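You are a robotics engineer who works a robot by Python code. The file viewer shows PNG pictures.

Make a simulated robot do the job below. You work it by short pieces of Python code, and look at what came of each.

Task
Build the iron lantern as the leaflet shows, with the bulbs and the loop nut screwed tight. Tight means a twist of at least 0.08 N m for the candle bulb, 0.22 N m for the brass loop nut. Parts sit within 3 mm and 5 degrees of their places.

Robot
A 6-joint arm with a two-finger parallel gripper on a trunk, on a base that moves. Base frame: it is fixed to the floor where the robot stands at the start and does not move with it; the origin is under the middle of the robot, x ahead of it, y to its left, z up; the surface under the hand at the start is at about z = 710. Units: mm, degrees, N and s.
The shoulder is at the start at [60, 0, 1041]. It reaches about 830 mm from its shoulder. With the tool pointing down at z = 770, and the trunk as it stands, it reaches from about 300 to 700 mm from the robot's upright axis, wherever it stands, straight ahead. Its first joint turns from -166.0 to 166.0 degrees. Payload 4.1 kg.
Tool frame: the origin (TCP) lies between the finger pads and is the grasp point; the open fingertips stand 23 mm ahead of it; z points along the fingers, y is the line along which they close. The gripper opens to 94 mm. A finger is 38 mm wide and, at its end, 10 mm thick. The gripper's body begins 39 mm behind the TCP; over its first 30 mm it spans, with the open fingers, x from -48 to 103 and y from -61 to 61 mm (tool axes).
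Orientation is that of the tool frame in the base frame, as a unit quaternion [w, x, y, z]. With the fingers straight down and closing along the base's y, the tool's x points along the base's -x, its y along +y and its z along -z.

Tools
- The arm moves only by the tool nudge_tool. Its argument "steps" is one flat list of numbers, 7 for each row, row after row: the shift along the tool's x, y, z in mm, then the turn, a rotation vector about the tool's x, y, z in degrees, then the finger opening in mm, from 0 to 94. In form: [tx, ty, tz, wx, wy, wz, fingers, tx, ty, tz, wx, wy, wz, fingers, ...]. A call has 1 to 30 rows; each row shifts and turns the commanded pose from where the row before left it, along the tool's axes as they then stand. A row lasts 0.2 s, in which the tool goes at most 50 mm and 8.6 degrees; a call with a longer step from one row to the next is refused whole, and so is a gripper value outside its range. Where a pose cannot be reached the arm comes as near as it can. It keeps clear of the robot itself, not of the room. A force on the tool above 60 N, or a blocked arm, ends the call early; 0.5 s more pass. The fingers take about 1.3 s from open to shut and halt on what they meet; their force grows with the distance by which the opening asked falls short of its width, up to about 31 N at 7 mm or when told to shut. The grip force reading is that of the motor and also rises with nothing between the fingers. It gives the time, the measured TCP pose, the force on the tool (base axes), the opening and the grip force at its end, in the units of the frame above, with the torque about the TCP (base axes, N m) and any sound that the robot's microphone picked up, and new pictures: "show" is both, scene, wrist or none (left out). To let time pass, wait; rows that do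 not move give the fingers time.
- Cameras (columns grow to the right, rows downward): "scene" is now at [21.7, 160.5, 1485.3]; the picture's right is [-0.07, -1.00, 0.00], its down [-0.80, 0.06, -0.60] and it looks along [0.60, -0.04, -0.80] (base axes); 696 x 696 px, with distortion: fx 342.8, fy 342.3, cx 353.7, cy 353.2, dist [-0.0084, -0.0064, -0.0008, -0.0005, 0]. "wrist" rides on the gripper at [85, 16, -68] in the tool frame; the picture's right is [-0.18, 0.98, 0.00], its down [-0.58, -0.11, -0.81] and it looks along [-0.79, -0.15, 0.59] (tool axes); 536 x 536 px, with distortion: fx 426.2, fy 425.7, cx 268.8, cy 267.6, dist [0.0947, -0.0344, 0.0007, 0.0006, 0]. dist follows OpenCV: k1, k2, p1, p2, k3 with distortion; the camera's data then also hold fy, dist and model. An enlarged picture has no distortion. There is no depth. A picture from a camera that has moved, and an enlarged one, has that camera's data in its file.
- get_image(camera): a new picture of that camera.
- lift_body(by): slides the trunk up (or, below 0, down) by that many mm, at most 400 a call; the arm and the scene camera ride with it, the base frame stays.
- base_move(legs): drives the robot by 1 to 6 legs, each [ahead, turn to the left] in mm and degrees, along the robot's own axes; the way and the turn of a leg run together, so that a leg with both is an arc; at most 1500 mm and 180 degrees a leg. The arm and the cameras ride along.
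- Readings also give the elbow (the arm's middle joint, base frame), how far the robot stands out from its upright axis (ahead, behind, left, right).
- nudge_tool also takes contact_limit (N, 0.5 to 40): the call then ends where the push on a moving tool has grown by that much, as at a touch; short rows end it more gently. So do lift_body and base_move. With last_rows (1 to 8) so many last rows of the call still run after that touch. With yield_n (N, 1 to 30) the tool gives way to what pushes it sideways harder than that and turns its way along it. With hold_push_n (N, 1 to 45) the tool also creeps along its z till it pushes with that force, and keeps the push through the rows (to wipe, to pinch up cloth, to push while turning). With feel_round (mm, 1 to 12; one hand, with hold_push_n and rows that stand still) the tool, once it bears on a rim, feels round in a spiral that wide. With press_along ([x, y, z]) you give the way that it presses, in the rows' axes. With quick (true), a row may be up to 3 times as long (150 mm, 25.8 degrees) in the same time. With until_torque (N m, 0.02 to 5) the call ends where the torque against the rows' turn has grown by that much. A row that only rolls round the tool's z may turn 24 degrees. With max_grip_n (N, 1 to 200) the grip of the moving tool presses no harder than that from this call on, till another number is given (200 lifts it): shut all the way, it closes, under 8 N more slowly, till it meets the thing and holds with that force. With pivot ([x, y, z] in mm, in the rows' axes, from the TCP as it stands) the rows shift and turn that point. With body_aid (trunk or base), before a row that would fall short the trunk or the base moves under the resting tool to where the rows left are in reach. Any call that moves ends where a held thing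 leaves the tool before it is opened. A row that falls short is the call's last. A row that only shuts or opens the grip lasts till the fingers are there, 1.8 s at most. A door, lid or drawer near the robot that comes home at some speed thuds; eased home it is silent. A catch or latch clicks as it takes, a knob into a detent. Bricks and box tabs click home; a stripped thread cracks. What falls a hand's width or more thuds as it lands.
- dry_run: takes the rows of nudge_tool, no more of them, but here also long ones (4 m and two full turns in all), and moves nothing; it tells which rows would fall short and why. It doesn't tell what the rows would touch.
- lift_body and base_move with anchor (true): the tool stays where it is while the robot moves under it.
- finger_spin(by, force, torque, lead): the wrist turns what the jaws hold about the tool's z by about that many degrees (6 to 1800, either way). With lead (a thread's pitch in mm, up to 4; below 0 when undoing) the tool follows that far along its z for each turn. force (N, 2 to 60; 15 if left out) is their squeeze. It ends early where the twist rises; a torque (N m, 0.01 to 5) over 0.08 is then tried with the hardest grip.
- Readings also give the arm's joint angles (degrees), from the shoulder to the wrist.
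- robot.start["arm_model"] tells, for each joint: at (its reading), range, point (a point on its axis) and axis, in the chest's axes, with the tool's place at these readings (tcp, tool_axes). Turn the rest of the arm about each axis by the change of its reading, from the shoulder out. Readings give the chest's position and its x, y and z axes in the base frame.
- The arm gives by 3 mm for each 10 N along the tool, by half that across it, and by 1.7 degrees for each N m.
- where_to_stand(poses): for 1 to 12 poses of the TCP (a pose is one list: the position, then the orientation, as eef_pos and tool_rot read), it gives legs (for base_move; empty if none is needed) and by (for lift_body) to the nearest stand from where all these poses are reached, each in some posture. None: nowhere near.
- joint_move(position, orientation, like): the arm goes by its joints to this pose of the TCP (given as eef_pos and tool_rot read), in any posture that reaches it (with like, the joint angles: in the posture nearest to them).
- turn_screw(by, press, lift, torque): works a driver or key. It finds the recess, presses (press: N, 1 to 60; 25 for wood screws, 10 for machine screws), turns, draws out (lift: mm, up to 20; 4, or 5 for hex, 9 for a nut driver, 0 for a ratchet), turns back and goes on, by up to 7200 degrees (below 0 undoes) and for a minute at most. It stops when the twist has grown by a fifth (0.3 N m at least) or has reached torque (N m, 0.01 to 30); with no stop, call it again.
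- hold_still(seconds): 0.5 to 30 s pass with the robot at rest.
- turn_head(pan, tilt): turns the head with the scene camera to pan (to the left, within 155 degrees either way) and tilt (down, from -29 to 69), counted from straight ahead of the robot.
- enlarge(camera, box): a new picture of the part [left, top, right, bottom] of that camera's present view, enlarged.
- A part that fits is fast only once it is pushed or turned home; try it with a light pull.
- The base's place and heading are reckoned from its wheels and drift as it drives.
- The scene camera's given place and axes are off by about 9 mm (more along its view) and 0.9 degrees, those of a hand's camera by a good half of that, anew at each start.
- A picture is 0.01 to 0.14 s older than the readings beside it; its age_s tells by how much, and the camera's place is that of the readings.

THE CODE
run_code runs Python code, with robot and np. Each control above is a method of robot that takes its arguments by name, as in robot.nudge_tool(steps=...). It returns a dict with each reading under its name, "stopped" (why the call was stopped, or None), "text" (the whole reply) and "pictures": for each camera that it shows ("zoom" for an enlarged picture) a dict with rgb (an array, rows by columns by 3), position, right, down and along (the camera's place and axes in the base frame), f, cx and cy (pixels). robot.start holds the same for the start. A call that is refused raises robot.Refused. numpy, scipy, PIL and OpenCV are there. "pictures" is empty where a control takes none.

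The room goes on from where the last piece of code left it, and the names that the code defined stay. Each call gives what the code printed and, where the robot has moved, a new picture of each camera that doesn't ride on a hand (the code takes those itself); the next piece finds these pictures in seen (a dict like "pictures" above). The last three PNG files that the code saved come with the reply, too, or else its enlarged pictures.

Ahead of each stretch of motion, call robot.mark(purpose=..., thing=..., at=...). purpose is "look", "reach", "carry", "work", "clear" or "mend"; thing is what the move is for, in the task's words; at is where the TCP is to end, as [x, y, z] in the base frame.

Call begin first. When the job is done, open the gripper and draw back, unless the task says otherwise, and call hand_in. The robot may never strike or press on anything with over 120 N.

Request:
begin()

```text
The code runs in /workdir/runs/start0.
t: 0.0
eef_pos: [428.2, -24.0, 1153.4]
tool_rot: [0.0, 0.0, 1.0, 0.0]
wrist_force: [0.6, -0.4, 0.6]
ft_torque: [0.0, -0.02, 0.02]
grip_width: 94.1
gripper_force: 0.0
joint angles: [3.6, -0.8, 0.0, 100.8, 0.0, 80.0, -3.6]
elbow: [91.0, -3.5, 1352.0]
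trunk travel left (down, up): [-471.0, 119.0]
robot x, y, heading: [3.3, -2.0, 0.2]
stands out: [477.0, 262.0, 276.0, 268.0]
chest position: [1.0, -0.1, 1041.6]
chest axes: [[1.0, 0.0, 0.0], [0.0, 1.0, -0.0001], [0.0, 0.0001, 1.0]]
head pan, tilt: [-4.2, 52.9]
at 0 s; pictures: scene
```

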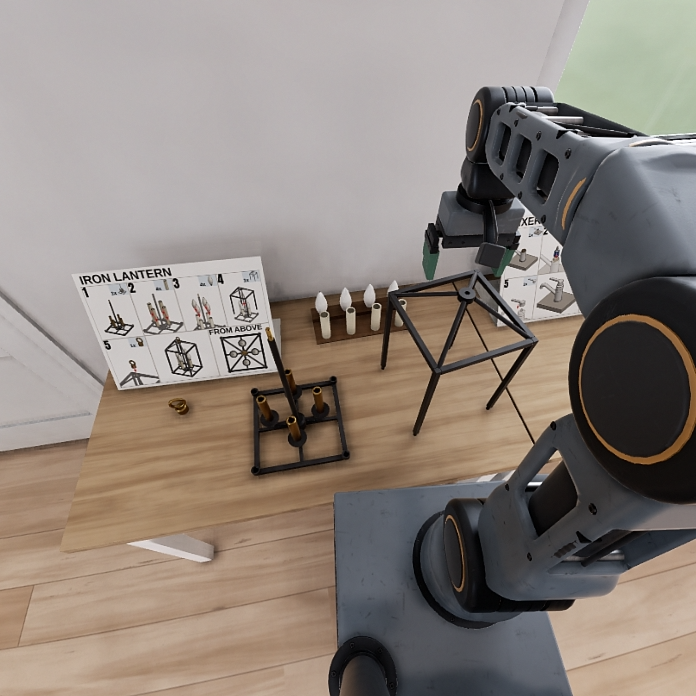

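```python
from PIL import Image
import json
print(robot.start.keys())
print(robot.start['arm_model'])
def save(p,name): Image.fromarray(p['rgb']).save(name)
r=robot.enlarge(camera='scene',box=[65,225,285,415]); print(r['text']); print({k:v for k,v in r['pictures']['zoom'].items() if k!='rgb'}, r['pictures']['zoom']['rgb'].shape)
r=robot.enlarge(camera='scene',box=[70,265,180,345])
r=robot.enlarge(camera='scene',box=[165,255,275,340])
```

```text
dict_keys(['stopped', 'text', 't', 'eef_pos', 'tool_rot', 'wrist_force', 'ft_torque', 'grip_width', 'gripper_force', 'joint angles', 'elbow', 'trunk travel left (down, up)', 'robot x, y, heading', 'stands out', 'chest position', 'chest axes', 'head pan, tilt', 'pictures', 'arm_model'])
{'at': [3.56, -0.77, 0.0, 100.77, 0.0, 80.0, -3.56], 'range': [[-164.0, 164.0], [-84.0, 118.0], [0.0, 0.0], [2.0, 147.0], [-164.0, 164.0], [-115.0, 115.0], [-172.0, 172.0]], 'point': [[60.0, 0.0, -160.8], [60.0, -0.1, 0.1], [58.8, 0.0, 93.7], [92.0, -2.1, 312.7], [204.2, -9.0, 329.7], [429.3, -23.1, 289.9], [429.3, -23.1, 219.9]], 'axis': [[0.0, 0.0001, -1.0], [0.0621, 0.9981, 0.0001], [0.0, 0.0, 0.0], [0.0621, 0.9981, 0.0001], [0.9829, -0.0612, -0.1736], [0.0621, 0.9981, 0.0], [0.0, 0.0, -1.0]], 'slides': [False, False, False, False, False, False, False], 'tcp': [429.3, -23.1, 112.9], 'tool_axes': [[-1.0, 0.0001, 0.0], [0.0001, 1.0, 0.0], [0.0, 0.0, -1.0]]}
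3.12 times; it has an f, cx and cy of its own
{'position': array([  21.7,  160.5, 1485.3]), 'right': array([-7.270e-02, -9.974e-01,  1.000e-04]), 'down': array([-0.7958,  0.0579, -0.6028]), 'along': array([ 0.6012, -0.0438, -0.7979]), 'f': 1070.3, 'cx': 910.5, 'cy': 452.2, 'age_s': 0.1} (696, 696, 3)
at 0 s; pictures: 002_zoom.png, 003_zoom.png, 004_zoom.png
```

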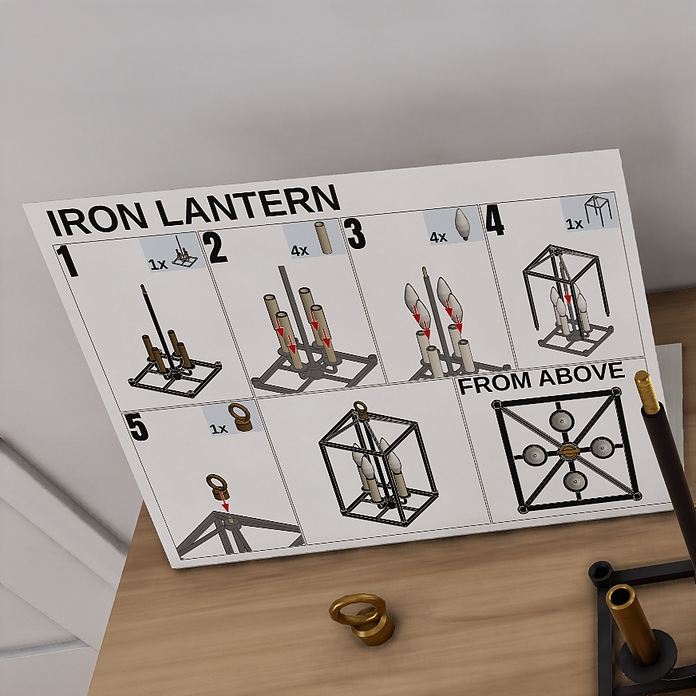

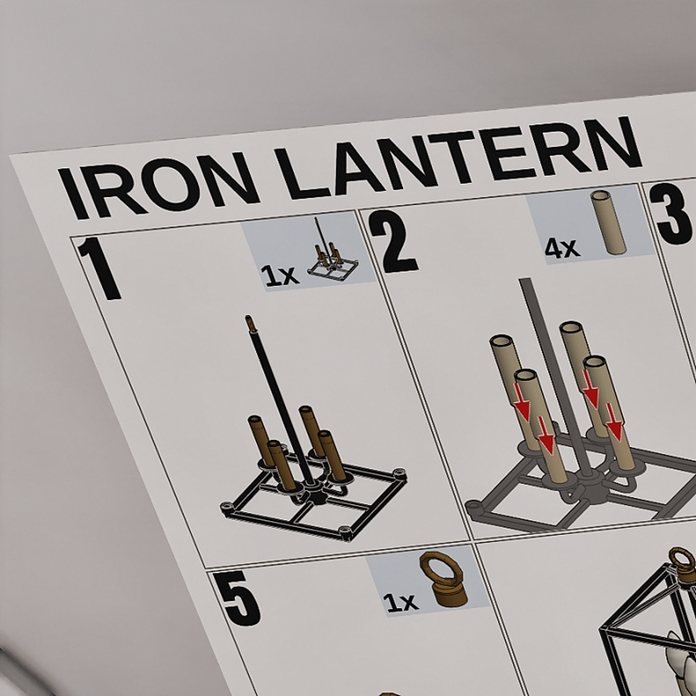

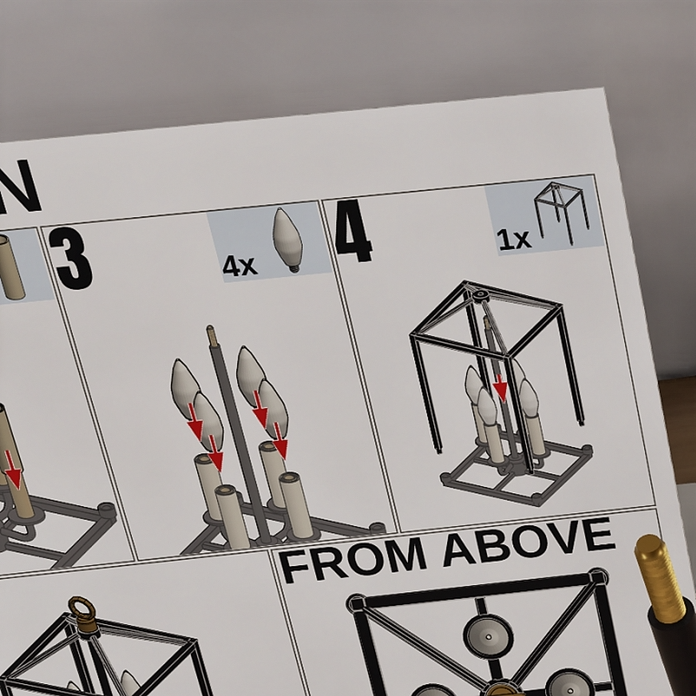

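```python
Z={}
def zoom(name,box,cam='scene'):
    r=robot.enlarge(camera=cam,box=box); Z[name]=r['pictures']['zoom']; return Z[name]
zoom('base',[225,320,385,480]);zoom('rack',[300,255,420,375]);zoom('cage',[365,260,550,445])
for k in Z: print({a:b for a,b in Z[k].items() if a!='rgb'})
```

```text
{'position': array([  21.7,  160.5, 1485.3]), 'right': array([-7.270e-02, -9.974e-01,  1.000e-04]), 'down': array([-0.7958,  0.0579, -0.6028]), 'along': array([ 0.6012, -0.0438, -0.7979]), 'f': 1485.0, 'cx': 559.4, 'cy': 143.9, 'age_s': 0.1}
{'position': array([  21.7,  160.5, 1485.3]), 'right': array([-7.270e-02, -9.974e-01,  1.000e-04]), 'down': array([-0.7958,  0.0579, -0.6028]), 'along': array([ 0.6012, -0.0438, -0.7979]), 'f': 1984.2, 'cx': 311.1, 'cy': 569.6, 'age_s': 0.1}
{'position': array([  21.7,  160.5, 1485.3]), 'right': array([-7.270e-02, -9.974e-01,  1.000e-04]), 'down': array([-0.7958,  0.0579, -0.6028]), 'along': array([ 0.6012, -0.0438, -0.7979]), 'f': 1281.3, 'cx': -42.3, 'cy': 350.0, 'age_s': 0.1}
at 0 s; pictures: 005_zoom.png, 006_zoom.png, 007_zoom.png
```

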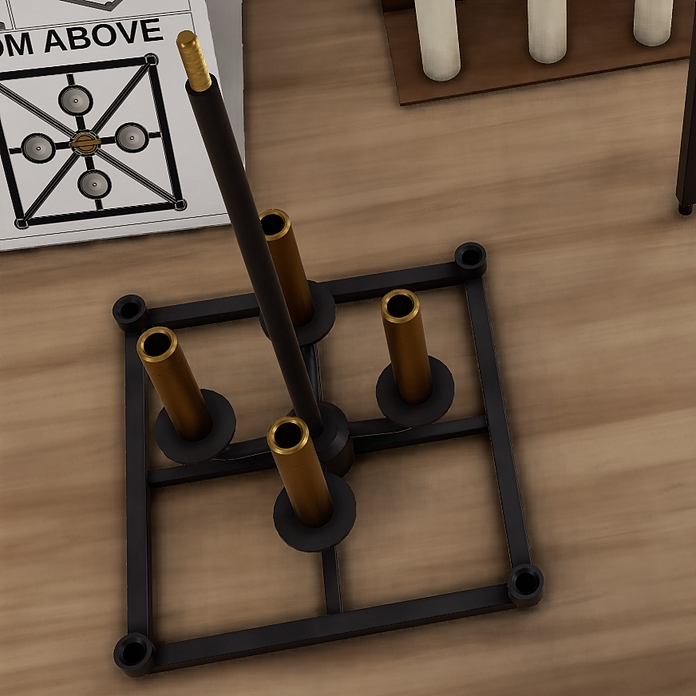

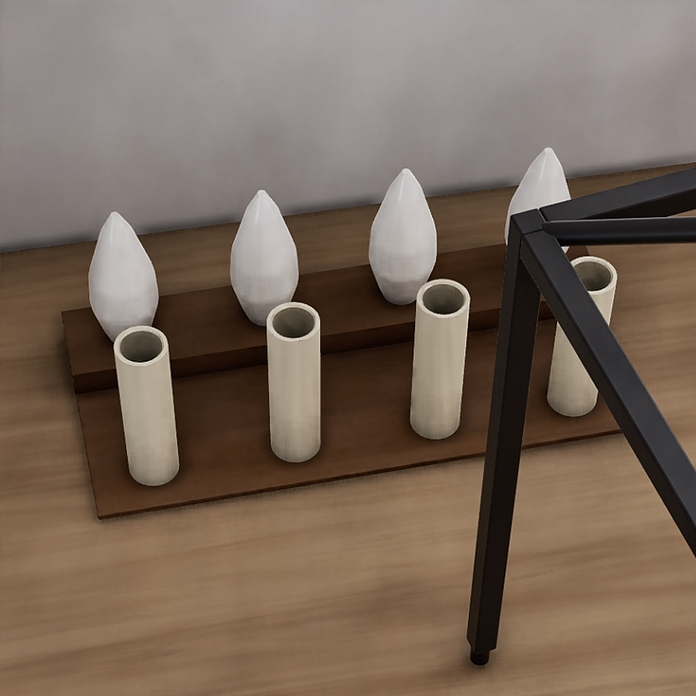

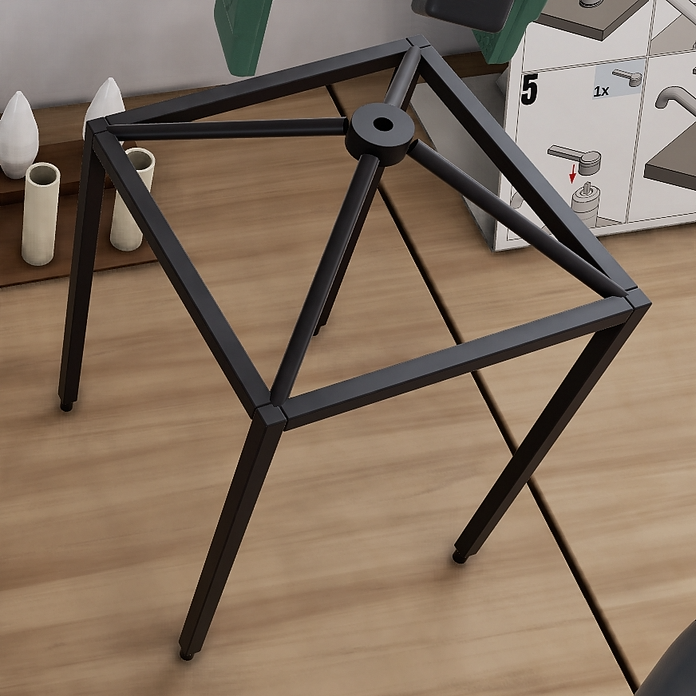

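```python
import cv2
from scipy.spatial.transform import Rotation as Rot
from scipy.optimize import least_squares
np.set_printoptions(precision=2,suppress=True,linewidth=160)
def ray(p,u,v):
    x=(u-p['cx'])/p['f']; y=(v-p['cy'])/p.get('fy',p['f'])
    if p.get('dist') is not None:
        K=np.array([[p['f'],0,p['cx']],[0,p.get('fy',p['f']),p['cy']],[0,0,1]])
        x,y=cv2.undistortPoints(np.array([[[u,v]]],float),K,np.array(p['dist'],float))[0,0]
    d=np.array(p['right'])*x+np.array(p['down'])*y+np.array(p['along'])
    return np.array(p['position'],float),d/np.linalg.norm(d)
def atz(p,u,v,z):
    o,d=ray(p,u,v); return o+d*(z-o[2])/d[2]
def proj(p,X):
    X=np.atleast_2d(np.array(X,float))-p['position']
    c=np.stack([X@p['right'],X@p['down'],X@p['along']],1)
    K=np.array([[p['f'],0,p['cx']],[0,p.get('fy',p['f']),p['cy']],[0,0,1]],float)
    d=np.array(p['dist'],float) if p.get('dist') is not None else np.zeros(5)
    return cv2.projectPoints(c,np.zeros(3),np.zeros(3),K,d)[0][:,0].squeeze()
def height(p,u,v,xy):
    o,d=ray(p,u,v); t=((np.array(xy[:2])-o[:2])@d[:2])/(d[:2]@d[:2]); return o+d*t
w=robot.get_image(camera='wrist')['pictures']['wrist']; print({a:b for a,b in w.items() if a!='rgb'}); save(w,'w.png'); Z['w0']=w
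b=Z['base']
for uv in [(129,309),(471,256),(526,582),(132,652)]: print(atz(b,*uv,725))
c=Z['cage']
F=[atz(c,*uv,710) for uv in [(66,408),(186,657),(459,559),(315,336)]]; print(np.array(F))
for f,uv in zip(F,[(98,125),(268,412),(637,297),(418,41)]): print(height(c,*uv,f))
print(height(c,383,124,np.mean(F,0)))
k=Z['rack']
for uv,t in zip([(153,469),(295,445),(435,422),(572,399)],[(141,345),(293,321),(443,298),(592,274)]):
    f=atz(k,*uv,713); print(f,height(k,*t,f))
zoom('nut',[150,378,210,438]); save(Z['nut'],'n.png')
zoom('l3',[160,315,280,385]); save(Z['l3'],'l.png')
```

```text
{'position': array([ 343.9,   -6.6, 1222.6]), 'right': array([ 0.18,  0.98, -0.  ]), 'down': array([ 0.58, -0.11,  0.81]), 'along': array([ 0.79, -0.15, -0.59]), 'f': 426.2, 'cx': 268.8, 'cy': 267.6, 'fy': 425.7, 'dist': array([ 0.09, -0.03,  0.  ,  0.  ,  0.  ]), 'model': 'radial', 'age_s': 0.091}
[490.91 381.76 725.  ]
[513.4  178.48 725.  ]
[308.49 157.16 725.  ]
[286.57 359.68 725.  ]
[[ 546.94   42.6   710.  ]
 [ 348.81  -10.34  710.  ]
 [ 404.9  -206.81  710.  ]
 [ 599.41 -155.55  710.  ]]
[547.15  43.52 989.21]
[349.33  -9.33 988.19]
[ 403.58 -208.18  989.71]
[ 600.52 -153.49  992.89]
[ 474.89  -82.75 1048.46]
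[673.22 193.45 713.  ] [673.23 193.33 803.73]
[683.97 120.52 713.  ] [683.99 120.89 803.37]
[694.32  47.29 713.  ] [694.43  47.92 802.96]
[704.98 -25.75 713.  ] [704.92 -25.96 803.41]
at 0 s; pictures: w.png, n.png, l.png
```

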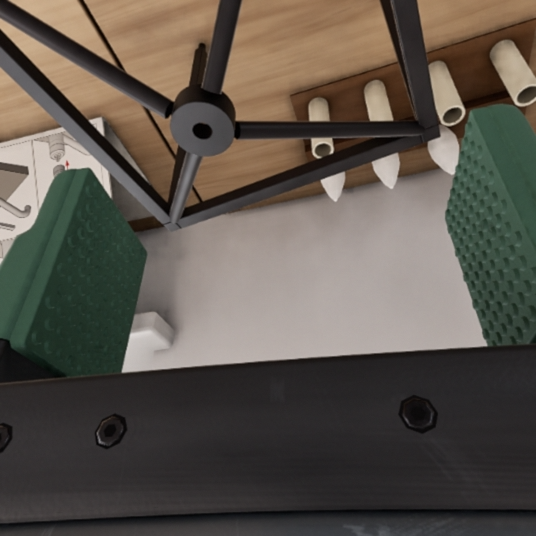

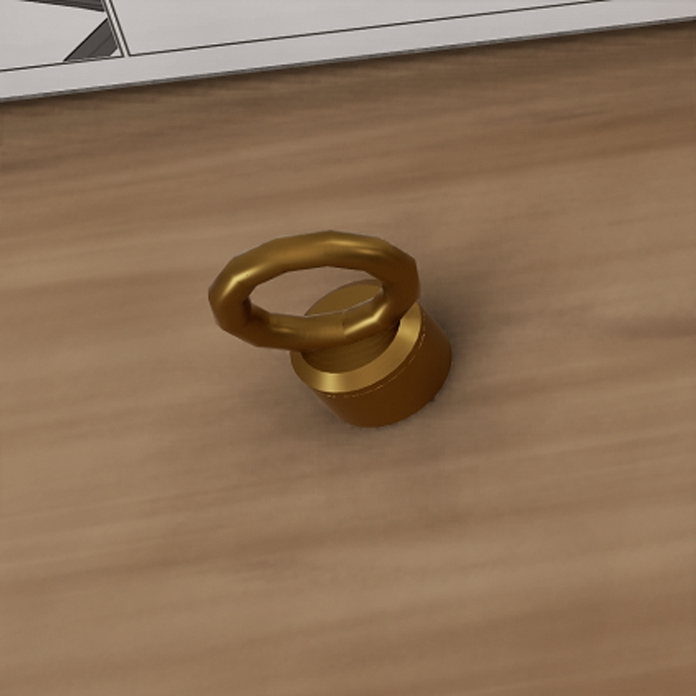

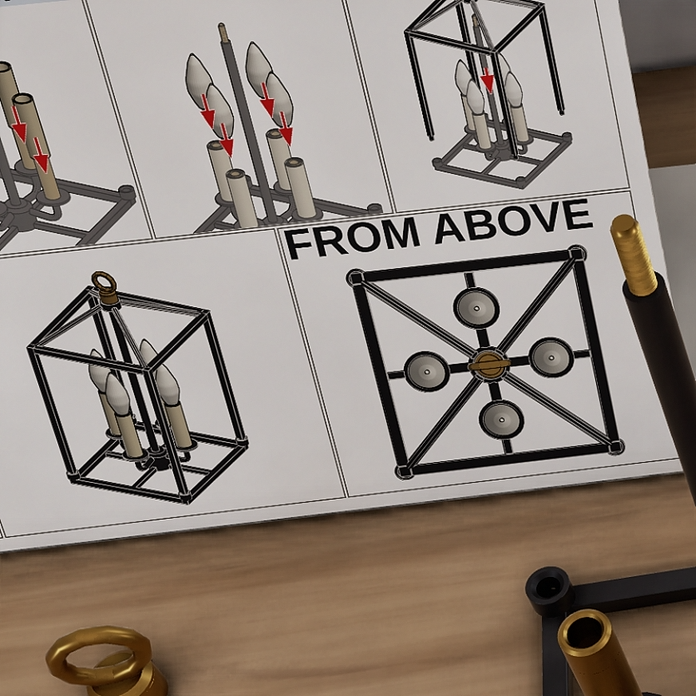

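```python
b=Z['base']
C=np.mean([atz(b,*uv,725) for uv in [(129,309),(471,256),(526,582),(132,652)]],0); print(C)
print('stem top',height(b,186,38,C),'shoulder',height(b,201,86,C))
tops=[(274,222),(400,305),(289,435),(157,344)]
for z in (830,840,850,860):
    P=np.array([atz(b,*uv,z) for uv in tops]); print(z,P.mean(0),np.linalg.norm(P-P.mean(0),axis=1))
cups=[(297,312),(415,391),(315,510),(195,426)]
for z in (750,760,770):
    P=np.array([atz(b,*uv,z) for uv in cups]); print(z,P.mean(0),np.linalg.norm(P-P.mean(0),axis=1))
zoom('grip',[405,160,545,300]);zoom('arm',[400,70,620,290]); zoom('lf3',[175,285,225,335])
```

```text
[399.85 269.27 725.  ]
stem top [ 398.56  273.56 1064.58] shoulder [ 398.61  273.41 1036.09]
830 [411.8  273.83 830.  ] [63.03 60.91 62.52 61.71]
840 [405.85 272.1  840.  ] [62.07 59.98 61.56 60.77]
850 [399.89 270.37 850.  ] [61.1  59.05 60.61 59.83]
860 [393.94 268.64 860.  ] [60.14 58.12 59.66 58.89]
750 [405.53 271.7  750.  ] [61.36 60.05 60.27 59.99]
760 [400.31 270.19 760.  ] [60.52 59.23 59.45 59.17]
770 [395.09 268.68 770.  ] [59.69 58.41 58.63 58.35]
at 0 s; pictures: 011_zoom.png, 012_zoom.png, 013_zoom.png
```

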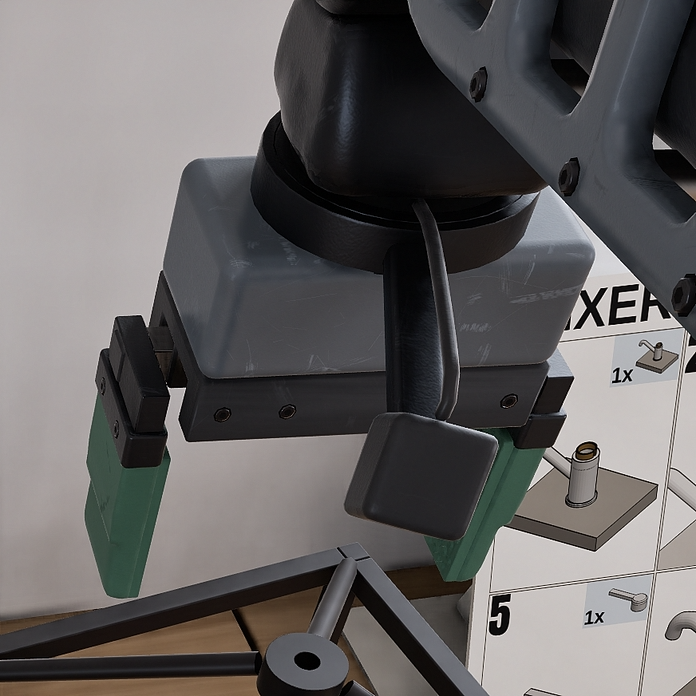

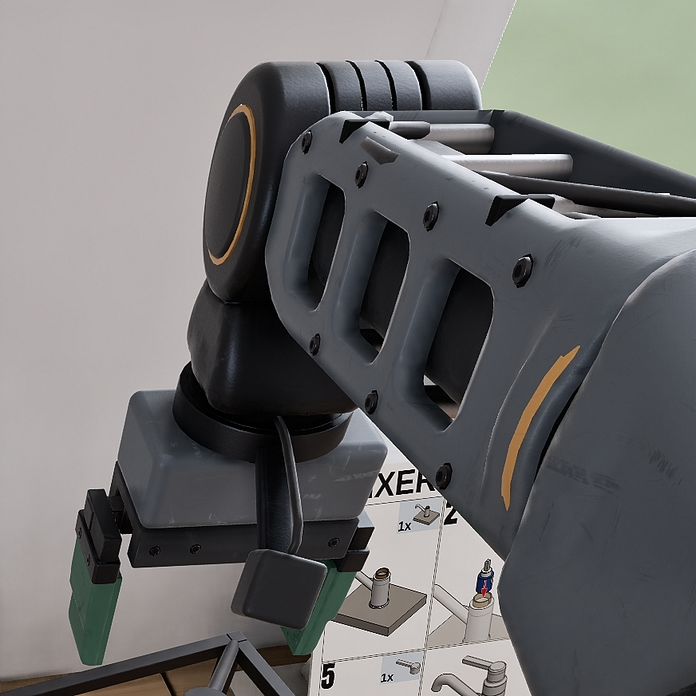

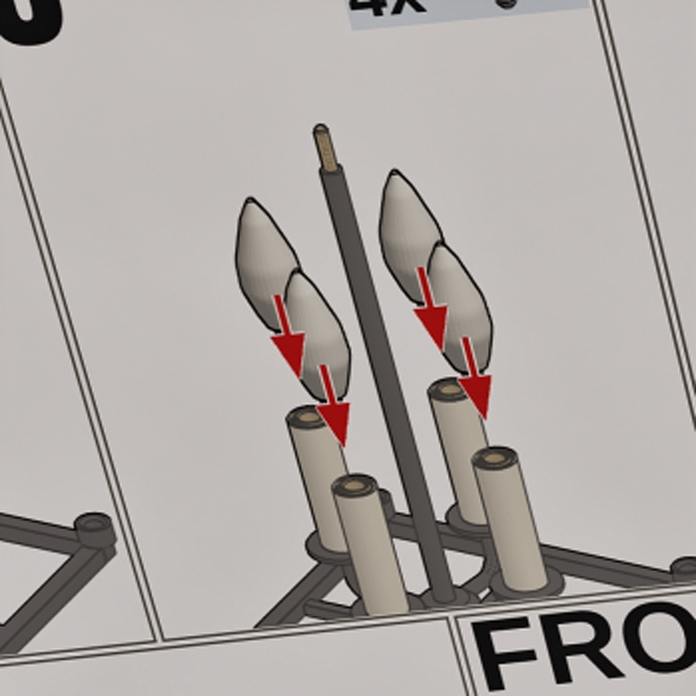

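```python
g=Z['grip']; T0=np.array([428.2,-24,1153.4])
def tool2base(p): return T0+np.array([-p[0],p[1],-p[2]])
for n,p in [('tipL+',[12,47,23]),('tipR+',[12,-47,23]),('cam',[85,16,-68]),('axis-107',[0,0,-107]),('axis-39',[0,0,-39])]: print(n,proj(g,tool2base(p)))
for n,uv,dz in [('tipL in',(139,596),-23),('tipL out',(107,596),-23),('tipR in',(446,581),-23),('tipR out',(470,580),-23),('rail bot L',(186,441),39),('rail bot R',(527,426),39)]:
    print(n,atz(g,*uv,T0[2]+dz)-T0)
for dz in (90,95,100,107):
    print(dz,[np.round(atz(g,*uv,T0[2]+dz)-T0)[:2] for uv in [(186,160),(232,281),(594,253),(253,160),(400,250),(555,192)]])
k=Z['rack']
# bulbs: widths
for tip,l,r_,bot in [((114,212),(89,290),(159,290),(127,340)),((261,190),(230,268),(299,268),(265,320)),((406,168),(369,248),(437,248),(400,296))]:
    for z in (725,735,745):
        f=atz(k,*bot,z); t=height(k,*tip,f); m=height(k,(l[0]+r_[0])/2,l[1],f)
        print(z,f,t,m[2],np.linalg.norm(atz(k,*l,m[2])-atz(k,*r_,m[2])))
print('sleeve od',np.linalg.norm(atz(k,266.5,321,803)-atz(k,320,321,803)),'id',np.linalg.norm(atz(k,272,321,803)-atz(k,315,321,803)))
print('sock od',np.linalg.norm(atz(b,380.5,305,850)-atz(b,420,305,850)),'id',np.linalg.norm(atz(b,388,305,850)-atz(b,413,305,850)))
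print('stem',np.linalg.norm(atz(b,186,88,1036)-atz(b,217,82,1036)))
print('thread',np.linalg.norm(atz(b,177,44,1060)-atz(b,197,38,1060)))
n=Z['nut']; f=atz(n,386,370,710); print(f, height(n,305,250,f), height(n,358,340,f))
zoom('bulb',[332,280,362,340]); zoom('lf4',[200,275,220,295]); zoom('corner',[325,435,365,475])
```

```text
tipL+ [ 94.62 612.14]
tipR+ [389.83 597.53]
cam [340.36 521.26]
axis-107 [350.14 182.82]
axis-39 [282.85 411.44]
tipL in [ -5.56  31.62 -23.  ]
tipL out [ -4.83  41.67 -23.  ]
tipR in [ -5.6  -67.13 -23.  ]
tipR out [ -5.69 -74.89 -23.  ]
rail bot L [-11.69  31.09  39.  ]
rail bot R [-11.86 -67.78  39.  ]
90 [array([46., 28.]), array([-15.,  31.]), array([ -9., -68.]), array([45., 10.]), array([ -4., -17.]), array([ 22., -68.])]
95 [array([37., 32.]), array([-23.,  34.]), array([-17., -62.]), array([35., 13.]), array([-12., -13.]), array([ 13., -63.])]
100 [array([27., 35.]), array([-31.,  37.]), array([-25., -57.]), array([26., 17.]), array([-20.,  -9.]), array([  4., -58.])]
107 [array([14., 39.]), array([-42.,  41.]), array([-37., -50.]), array([13., 22.]), array([-32.,  -3.]), array([ -8., -51.])]
725 [752.63 204.4  725.  ] [752.65 204.1  815.18] 761.6345286604374 35.809255770108585
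735 [743.02 203.82 735.  ] [743.04 203.52 824.  ] 771.1526855898016 35.33826726859457
745 [733.4  203.24 745.  ] [733.42 202.95 832.81] 780.6708425191658 34.867278767080585
725 [761.91 131.11 725.  ] [761.92 131.4  816.33] 763.0961879381051 35.56045876244811
735 [752.18 131.5  735.  ] [752.19 131.78 825.13] 772.5951200972778 35.092742614053435
745 [742.44 131.89 745.  ] [742.45 132.16 833.93] 782.0940522564506 34.62502646565873
725 [774.45  57.88 725.  ] [774.48  58.1  814.77] 760.1660812018329 35.493318658477726
735 [764.55  59.23 735.  ] [764.57  59.44 823.59] 769.7035521843158 35.0264855839219
745 [754.65  60.58 745.  ] [754.67  60.79 832.41] 779.2410231667985 34.559652509366096
sleeve od 25.468285926539945 id 20.469838000787828
sock od 19.57490415780865 id 12.38918032989091
stem 12.06444281153301
thread 7.729136406588247
[457.4  560.12 710.  ] [459.39 557.93 759.48] [457.14 560.41 724.36]
at 0 s; pictures: 014_zoom.png, 015_zoom.png, 016_zoom.png
```

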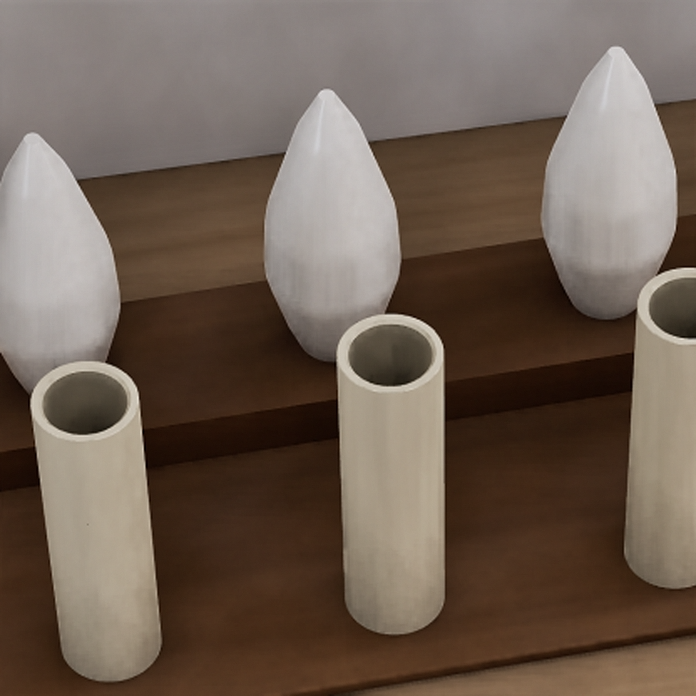

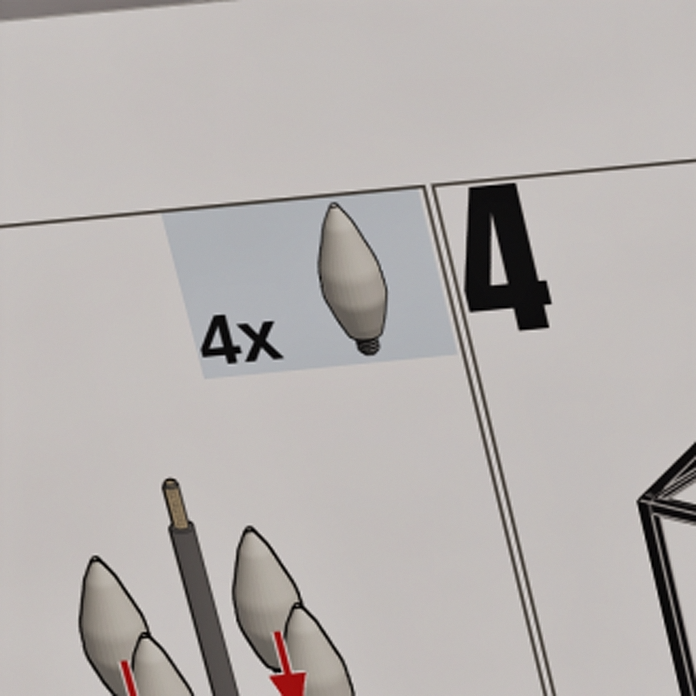

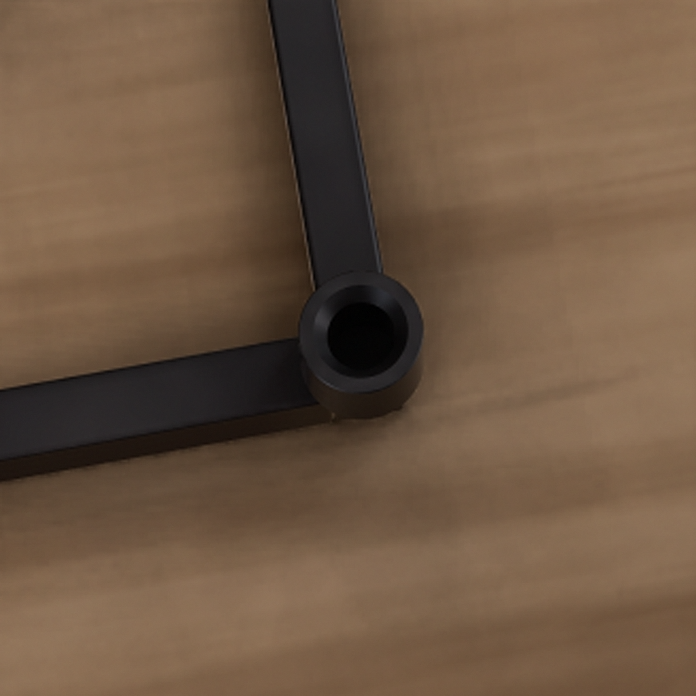

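```python
s0=robot.start['pictures']['scene']; Z['s0']=s0
for n,uv,z in [('tab corner',(60,551),710),('edge',(333,502),710),('edge seam',(533,466),710),('seam',(533,440),710),('seam far',(455,285),710),('far edge',(275,303),710),('far edge',(410,286),710),('leg foot',(213,560),0),('leg foot',(213,546),0),('leaflet bl',(118,390),710),('leaflet br',(279,371),710),('leaflet2 bl',(497,327),710)]:
    print(n,atz(s0,*uv,z))
for z in (760,800,840,880): print(z,atz(s0,335,492,z),atz(s0,338,640,z),atz(s0,545,612,z),atz(s0,572,692,z),atz(s0,413,560,z),atz(s0,490,628,z),proj(s0,[60,0,z]))
zoom('legR',[450,420,560,530]);zoom('plat',[320,440,576,696]); zoom('left',[0,380,316,696])
```

```text
tab corner [153.45 738.28 710.  ]
edge [210.77 191.   710.  ]
edge seam [ 254.1  -266.29  710.  ]
seam [ 315.06 -290.29  710.  ]
seam far [ 866.39 -240.47  710.  ]
far edge [824.36 353.58 710.  ]
far edge [872.29 -89.46 710.  ]
leg foot [208.77 674.88  -0.  ]
leg foot [256.09 682.67   0.  ]
leaflet bl [529.19 745.6  710.  ]
leaflet br [559.84 325.6  710.  ]
leaflet2 bl [ 673.18 -320.24  710.  ]
760 [217.58 184.27 760.  ] [-17.03 188.81 760.  ] [  -7.81 -164.35  760.  ] [-110.88 -167.72  760.  ] [ 87.    46.93 760.  ] [-21.04 -64.02 760.  ] [441.53 574.97]
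800 [206.77 182.96 800.  ] [-14.9  187.25 800.  ] [  -6.18 -146.44  800.  ] [-103.57 -149.62  800.  ] [ 83.4  53.2 800. ] [-18.68 -51.64 800.  ] [446.4  573.04]
840 [195.97 181.65 840.  ] [-12.76 185.69 840.  ] [  -4.55 -128.52  840.  ] [ -96.26 -131.52  840.  ] [ 79.8   59.46 840.  ] [-16.33 -39.25 840.  ] [451.83 570.88]
880 [185.17 180.34 880.  ] [-10.63 184.12 880.  ] [  -2.92 -110.61  880.  ] [ -88.95 -113.41  880.  ] [ 76.2   65.72 880.  ] [-13.97 -26.87 880.  ] [457.94 568.45]
at 0 s; pictures: 017_zoom.png, 018_zoom.png, 019_zoom.png
```

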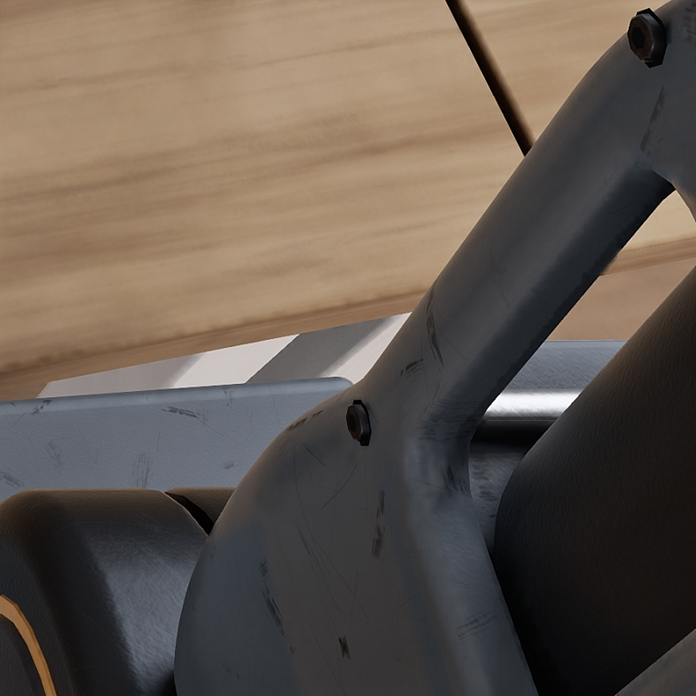

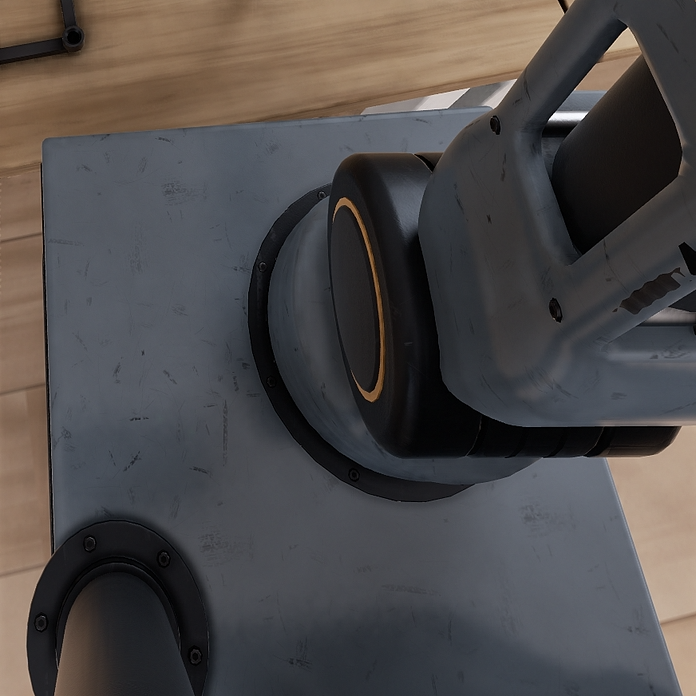

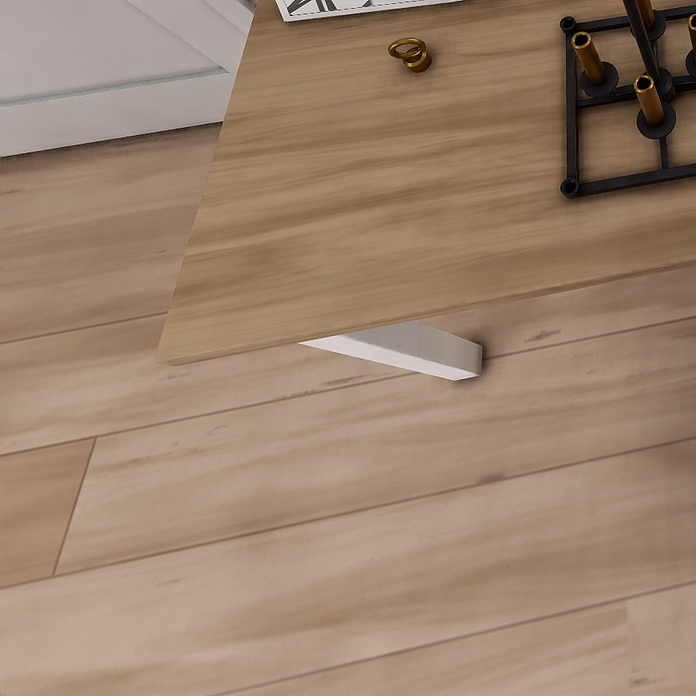

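```python
np.set_printoptions(precision=3,suppress=True,linewidth=160)
r=robot.get_image(camera='wrist'); print(r['text']); print({a:b for a,b in r.items() if a not in('pictures','text')})
zoom('w0hub',[150,70,250,170],'wrist');zoom('w0fl',[20,140,180,300],'wrist'); zoom('w0fr',[386,80,536,230],'wrist')
for k_ in ('w0hub','w0fl','w0fr'): print({a:b for a,b in Z[k_].items() if a!='rgb'},Z[k_]['rgb'].shape)
print(robot.start['tool_rot'],robot.start['eef_pos'])
```

```text
taken
{'stopped': None, 'taken': ''}
{'position': array([ 343.9,   -6.6, 1222.6]), 'right': array([ 0.184,  0.983, -0.001]), 'down': array([ 0.582, -0.108,  0.806]), 'along': array([ 0.792, -0.149, -0.592]), 'f': 2307.5, 'cx': 636.4, 'cy': 1056.2, 'age_s': 0.091} (536, 536, 3)
{'position': array([ 343.9,   -6.6, 1222.6]), 'right': array([ 0.184,  0.983, -0.001]), 'down': array([ 0.582, -0.108,  0.806]), 'along': array([ 0.792, -0.149, -0.592]), 'f': 1439.6, 'cx': 825.8, 'cy': 426.9, 'age_s': 0.091} (536, 536, 3)
{'position': array([ 343.9,   -6.6, 1222.6]), 'right': array([ 0.184,  0.983, -0.001]), 'down': array([ 0.582, -0.108,  0.806]), 'along': array([ 0.792, -0.149, -0.592]), 'f': 1550.6, 'cx': -411.8, 'cy': 668.9, 'age_s': 0.091} (536, 536, 3)
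[0.0, 0.0, 1.0, 0.0] [428.2, -24.0, 1153.4]
at 0 s; pictures: 021_zoom.png, 022_zoom.png, 023_zoom.png
```

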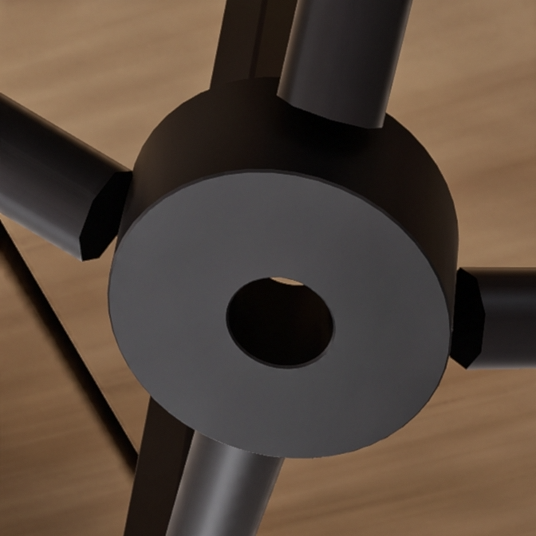

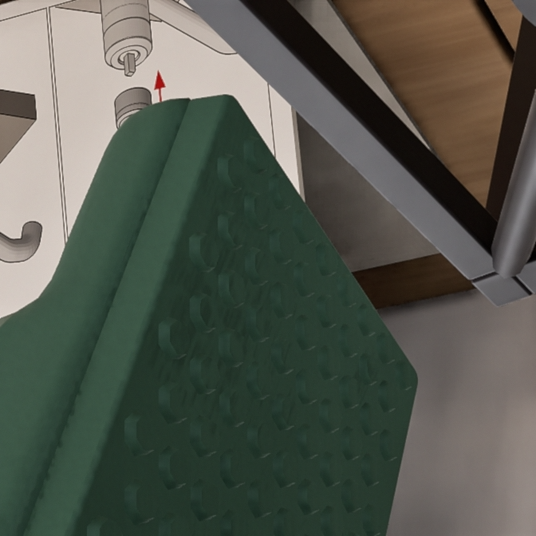

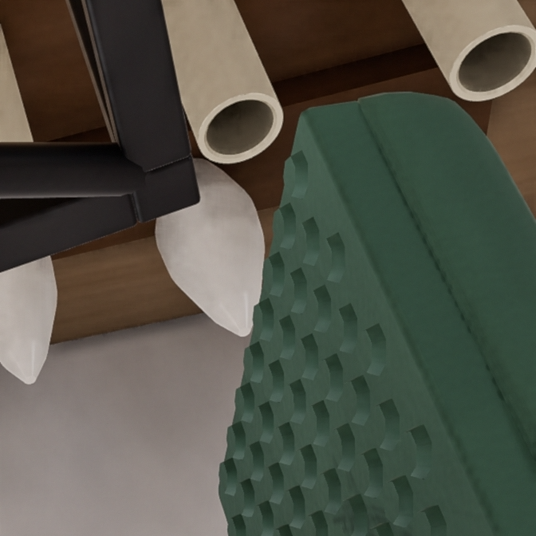

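```python
def q2R(q): return Rot.from_quat([q[1],q[2],q[3],q[0]]).as_matrix()
def R2q(R):
    q=Rot.from_matrix(R).as_quat(); return [float(q[3]),float(q[0]),float(q[1]),float(q[2])]
R0=q2R(robot.start['tool_rot'])
for nm,uv in [('w0fl',(231,95)),('w0fl',(418,375)),('w0fr',(302,108)),('w0fr',(218,490))]:
    print(nm,R0.T@(atz(Z[nm],*uv,T0[2]-23)-T0))
def tri(obs):
    A=np.zeros((3,3));b=np.zeros(3);L=[]
    for p,u,v in obs:
        o,d=ray(p,u,v); M=np.eye(3)-np.outer(d,d); A+=M; b+=M@o; L.append((M,o))
    X=np.linalg.solve(A,b); return X,np.array([np.linalg.norm(M@(X-o)) for M,o in L])
print(tri([(Z['w0hub'],280,322),(Z['cage'],383,124)]))
print(tri([(Z['w0fr'],241,128),(Z['rack'],293,321)]))
print(tri([(Z['w0fr'],246,335),(Z['rack'],261,190)]))
print(R0.T@(w['position']-T0), R0.T@np.array([w['right'],w['down'],w['along']]).T)
print(repr(w['right'].tolist()),w['dist'].tolist())
zoom('w0rack',[280,60,440,220],'wrist');zoom('sfl',[415,215,455,290]); zoom('shub',[450,278,484,312])
```

```text
w0fl [ 15.229 -45.46   23.   ]
w0fl [-22.579 -45.501  23.   ]
w0fr [14.718 53.186 23.   ]
w0fr [-23.411  52.798  23.   ]
(array([ 422.054,  -48.338, 1102.996]), array([5.404, 5.404]))
(array([628.576, 122.793, 855.549]), array([3.626, 3.626]))
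(array([700.236, 132.499, 864.574]), array([5.69, 5.69]))
[ 84.3  17.4 -69.2] [[-0.184 -0.582 -0.792]
 [ 0.983 -0.108 -0.149]
 [ 0.001 -0.806  0.592]]
[0.1841, 0.9829, -0.0006] [0.0947, -0.0344, 0.0007, 0.0006, 0.0]
at 0 s; pictures: 024_zoom.png, 025_zoom.png, 026_zoom.png
```

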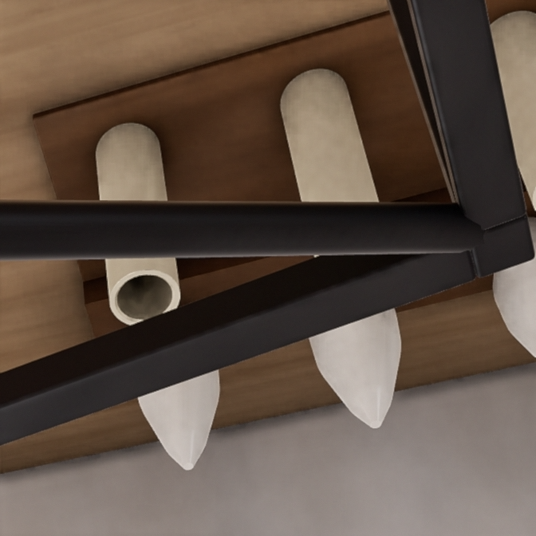

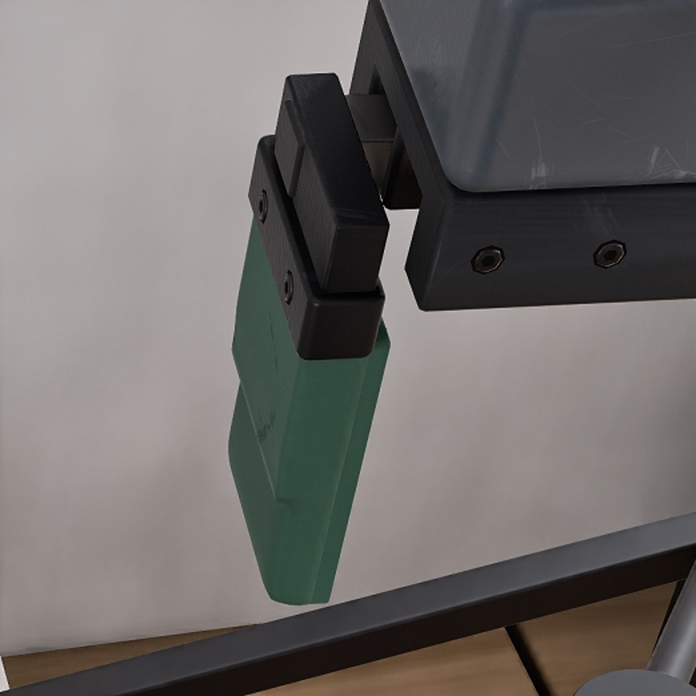

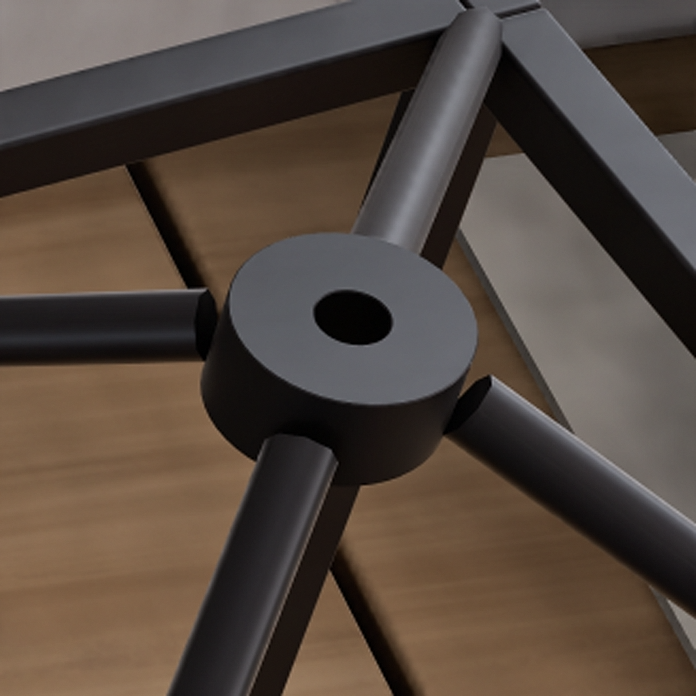

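```python
from scipy.ndimage import map_coordinates, gaussian_filter
def corr(p,e):
    "picture with corrected camera pose; e = dt(3, camera axes), drot(3, deg), dscale"
    Rc=np.array([p['right'],p['down'],p['along']],float).T
    U,_,Vt=np.linalg.svd(Rc); Rc=U@Vt
    q=dict(p); q['position']=np.array(p['position'],float)+Rc@np.array(e[:3])
    Rn=Rc@Rot.from_rotvec(np.radians(e[3:6])).as_matrix()
    q['right'],q['down'],q['along']=Rn.T
    if len(e)>6:
        q['f']=p['f']*(1+e[6]/100)
        if 'fy' in p: q['fy']=p['fy']*(1+e[6]/100)
    return q
class BA:
    def __init__(s): s.v={}; s.pr={}; s.obs=[]; s.ex=[]
    def var(s,n,x,sig=None):
        s.v[n]=np.atleast_1d(np.array(x,float))
        if sig is not None: s.pr[n]=(s.v[n].copy(),np.ones(len(s.v[n]))*np.array(sig,float))
    def see(s,cam,pic,fn,uv,sig=1.5,tag='',pose=None): s.obs.append((cam,pic,fn,np.array(uv,float),sig,tag,pose))
    def cam(s,v,cam,pic,pose=None):
        e=v[cam].copy()
        if pose: e[:6]+=v[pose]
        return corr(Z[pic] if isinstance(pic,str) else pic,e)
    def res(s,v):
        out=[];cc={}
        for cam,pic,fn,uv,sig,tag,pose in s.obs:
            if pic not in cc: cc[pic]=s.cam(v,cam,pic,pose)
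            out.append((proj(cc[pic],fn(v))-uv)/sig)
        for n,(m,sg) in s.pr.items(): out.append((v[n]-m)/sg)
        for f in s.ex: out.append(np.atleast_1d(f(v)))
        return out
    def solve(s,show=True):
        ks=list(s.v); ix=np.cumsum([0]+[len(s.v[k]) for k in ks])
        un=lambda x:{k:x[ix[i]:ix[i+1]] for i,k in enumerate(ks)}
        r=least_squares(lambda x:np.concatenate(s.res(un(x))),np.concatenate([s.v[k] for k in ks]),loss='soft_l1',f_scale=2,x_scale='jac')
        s.v=un(r.x); s.sd=un(np.sqrt(np.diag(np.linalg.pinv(r.jac.T@r.jac))))
        if show:
            print('cost',r.cost,len(r.fun))
            for k in (ks if show is True else show): print(k,s.v[k],'+-',np.round(s.sd[k],2))
            for o,e in zip(s.obs,s.res(s.v)):
                if np.linalg.norm(e)>2.5: print(' big',o[1],o[5],e*o[4])
def Rz(a): return Rot.from_euler('z',a,degrees=True).as_matrix()
B=BA()
B.var('sc',[0]*7,[6,6,9,.6,.6,.6,.3]); B.var('wc',[0]*7,[3.5,3.5,5,.35,.35,.35,.3])
B.var('zt',710,4); B.var('cage',[475,-70,15]); B.var('cdim',[102.5,280,338]) # half side, top frame height, hub top height
B.var('base',[400,285,6]); B.var('bdim',[15,60,140,354]) # corner height, socket radius, socket top, stem top
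B.var('fing',[19,49,23],[.3,1.5,.7]); B.var('T0',[429,-23.4,1153.8],.5)
for i in range(4): B.var('sl%d'%i,[673+10.5*i,193-73*i+18]); B.var('bu%d'%i,[743+10.5*i,204-73*i+18])
B.var('sdim',[3,90],[1.5,5]); B.var('butip',114,5)
sg=[(1,1),(-1,1),(-1,-1),(1,-1)]
def cagept(v,i,z,key='cage'): return np.r_[v[key][:2],v['zt'][0]]+Rz(v[key][2])@np.array([sg[i][0]*v['cdim'][0],sg[i][1]*v['cdim'][0],z])
for i,uv in enumerate([(66,407),(186,656),(459,558),(315,334)]): B.see('sc','cage',lambda v,i=i:cagept(v,i,1),uv,2.5,'foot%d'%i)
for i,uv in enumerate([(98,125),(268,413),(637,297),(418,41)]): B.see('sc','cage',lambda v,i=i:cagept(v,i,v['cdim'][1]),uv,1.5,'top%d'%i)
hub=lambda v:np.r_[v['cage'][:2],v['zt'][0]+v['cdim'][2]]
B.see('sc','shub',hub,(353,317.5),2,'hub');B.see('wc','w0hub',hub,(280,322),2,'hub')
B.see('wc','w0rack',lambda v:cagept(v,0,v['cdim'][1]),(503,246),2,'top0');B.see('wc','w0fl',lambda v:cagept(v,3,v['cdim'][1]),(501,287),2,'top3')
def basept(v,i,key='base'): return np.r_[v[key][:2],v['zt'][0]]+Rz(v[key][2])@np.array([sg[i][0]*v['cdim'][0],sg[i][1]*v['cdim'][0],v['bdim'][0]])
def sockpt(v,i,key='base'): return np.r_[v[key][:2],v['zt'][0]]+Rz(v[key][2]+90*i)@np.array([v['bdim'][1],0,v['bdim'][2]])
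for i,uv in enumerate([(129,309),(132,652),(526,582),(471,256)]): B.see('sc','base',lambda v,i=i:basept(v,i),uv,1.2,'bc%d'%i)
for i,uv in enumerate([(274,222),(157,344),(289,435),(400,305)]): B.see('sc','base',lambda v,i=i:sockpt(v,i),uv,1.2 if i else 3,'so%d'%i)
B.see('sc','base',lambda v:np.r_[v['base'][:2],v['zt'][0]+v['bdim'][3]],(186,38),1.5,'stem')
slp=lambda v,i,t:np.r_[v['sl%d'%i],v['zt'][0]+v['sdim'][0]+t*v['sdim'][1]]
bup=lambda v,i:np.r_[v['bu%d'%i],v['zt'][0]+v['butip'][0]]
for i,(a,t,u) in enumerate(zip([(153.5,467),(295,444),(435,421),(572,399)],[(141,345),(293,321),(443,298),(592,274)],[(114,213),(261,191),(406,169),(548,148)])):
    B.see('sc','rack',lambda v,i=i:slp(v,i,0),a,2,'slb');B.see('sc','rack',lambda v,i=i:slp(v,i,1),t,1,'slt');B.see('sc','rack',lambda v,i=i:bup(v,i),u,1.5,'bu')
B.see('wc','w0fr',lambda v:slp(v,0,1),(495,63),2,'sl0');B.see('wc','w0fr',lambda v:slp(v,1,1),(241,128),1.2,'sl1');B.see('wc','w0rack',lambda v:slp(v,3,1),(145,297),1.2,'sl3')
B.see('wc','w0fr',lambda v:bup(v,1),(245,333),2,'bu1');B.see('wc','w0rack',lambda v:bup(v,2),(376,426),2,'bu2');B.see('wc','w0rack',lambda v:bup(v,3),(188,467),2,'bu3')
fp=lambda v,a,b:v['T0']+R0@(v['fing']*np.array([a,b,1]))
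for nm,uv,a,b_ in [('w0fl',(232,94),1,-1),('w0fl',(419,375),-1,-1),('w0fr',(302,108),1,1),('w0fr',(220,490),-1,1)]: B.see('wc',nm,lambda v,a=a,b_=b_:fp(v,a,b_),uv,3 if (a,b_)!=(-1,1) else 12,'fing')
B.see('sc','sfl',lambda v:fp(v,1,1),(329,603),2,'fingL');B.see('sc','grip',lambda v:fp(v,1,-1),(446,582),2,'fingR')
B.solve()
```

```text
cost 14.129770292160456 114
sc [-9.885 -2.018  0.41  -1.039 -0.356  0.071 -0.003] +- [2.2  1.86 4.61 0.14 0.14 0.16 0.27]
wc [-4.275 -2.379  0.106 -0.412  0.318 -0.116  0.031] +- [0.66 0.85 1.38 0.16 0.18 0.12 0.28]
zt [707.557] +- [3.44]
cage [461.369 -63.959  15.516] +- [1.12 0.77 0.21]
cdim [100.595 282.229 341.1  ] +- [0.84 2.42 2.79]
base [383.03  283.642   6.163] +- [2.29 2.56 0.24]
bdim [ 23.874  58.399 150.606 364.145] +- [3.35 0.61 3.28 3.73]
fing [18.798 48.147 22.868] +- [0.23 0.47 0.69]
T0 [ 429.024  -23.384 1153.867] +- [0.5 0.5 0.5]
sl0 [656.456 209.168] +- [2.84 2.19]
bu0 [733.218 219.872] +- [4.08 2.46]
sl1 [666.265 137.633] +- [2.86 1.75]
bu1 [743.266 148.009] +- [4.   2.02]
sl2 [675.686  65.739] +- [2.94 1.48]
bu2 [753.302  76.044] +- [4.1 1.7]
sl3 [685.529  -6.439] +- [2.98 1.36]
bu3 [762.772   4.213] +- [4.2  1.62]
sdim [ 3.401 90.351] +- [1.38 1.04]
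butip [104.798] +- [2.42]
at 0 s; pictures: none, as the robot has not moved
```

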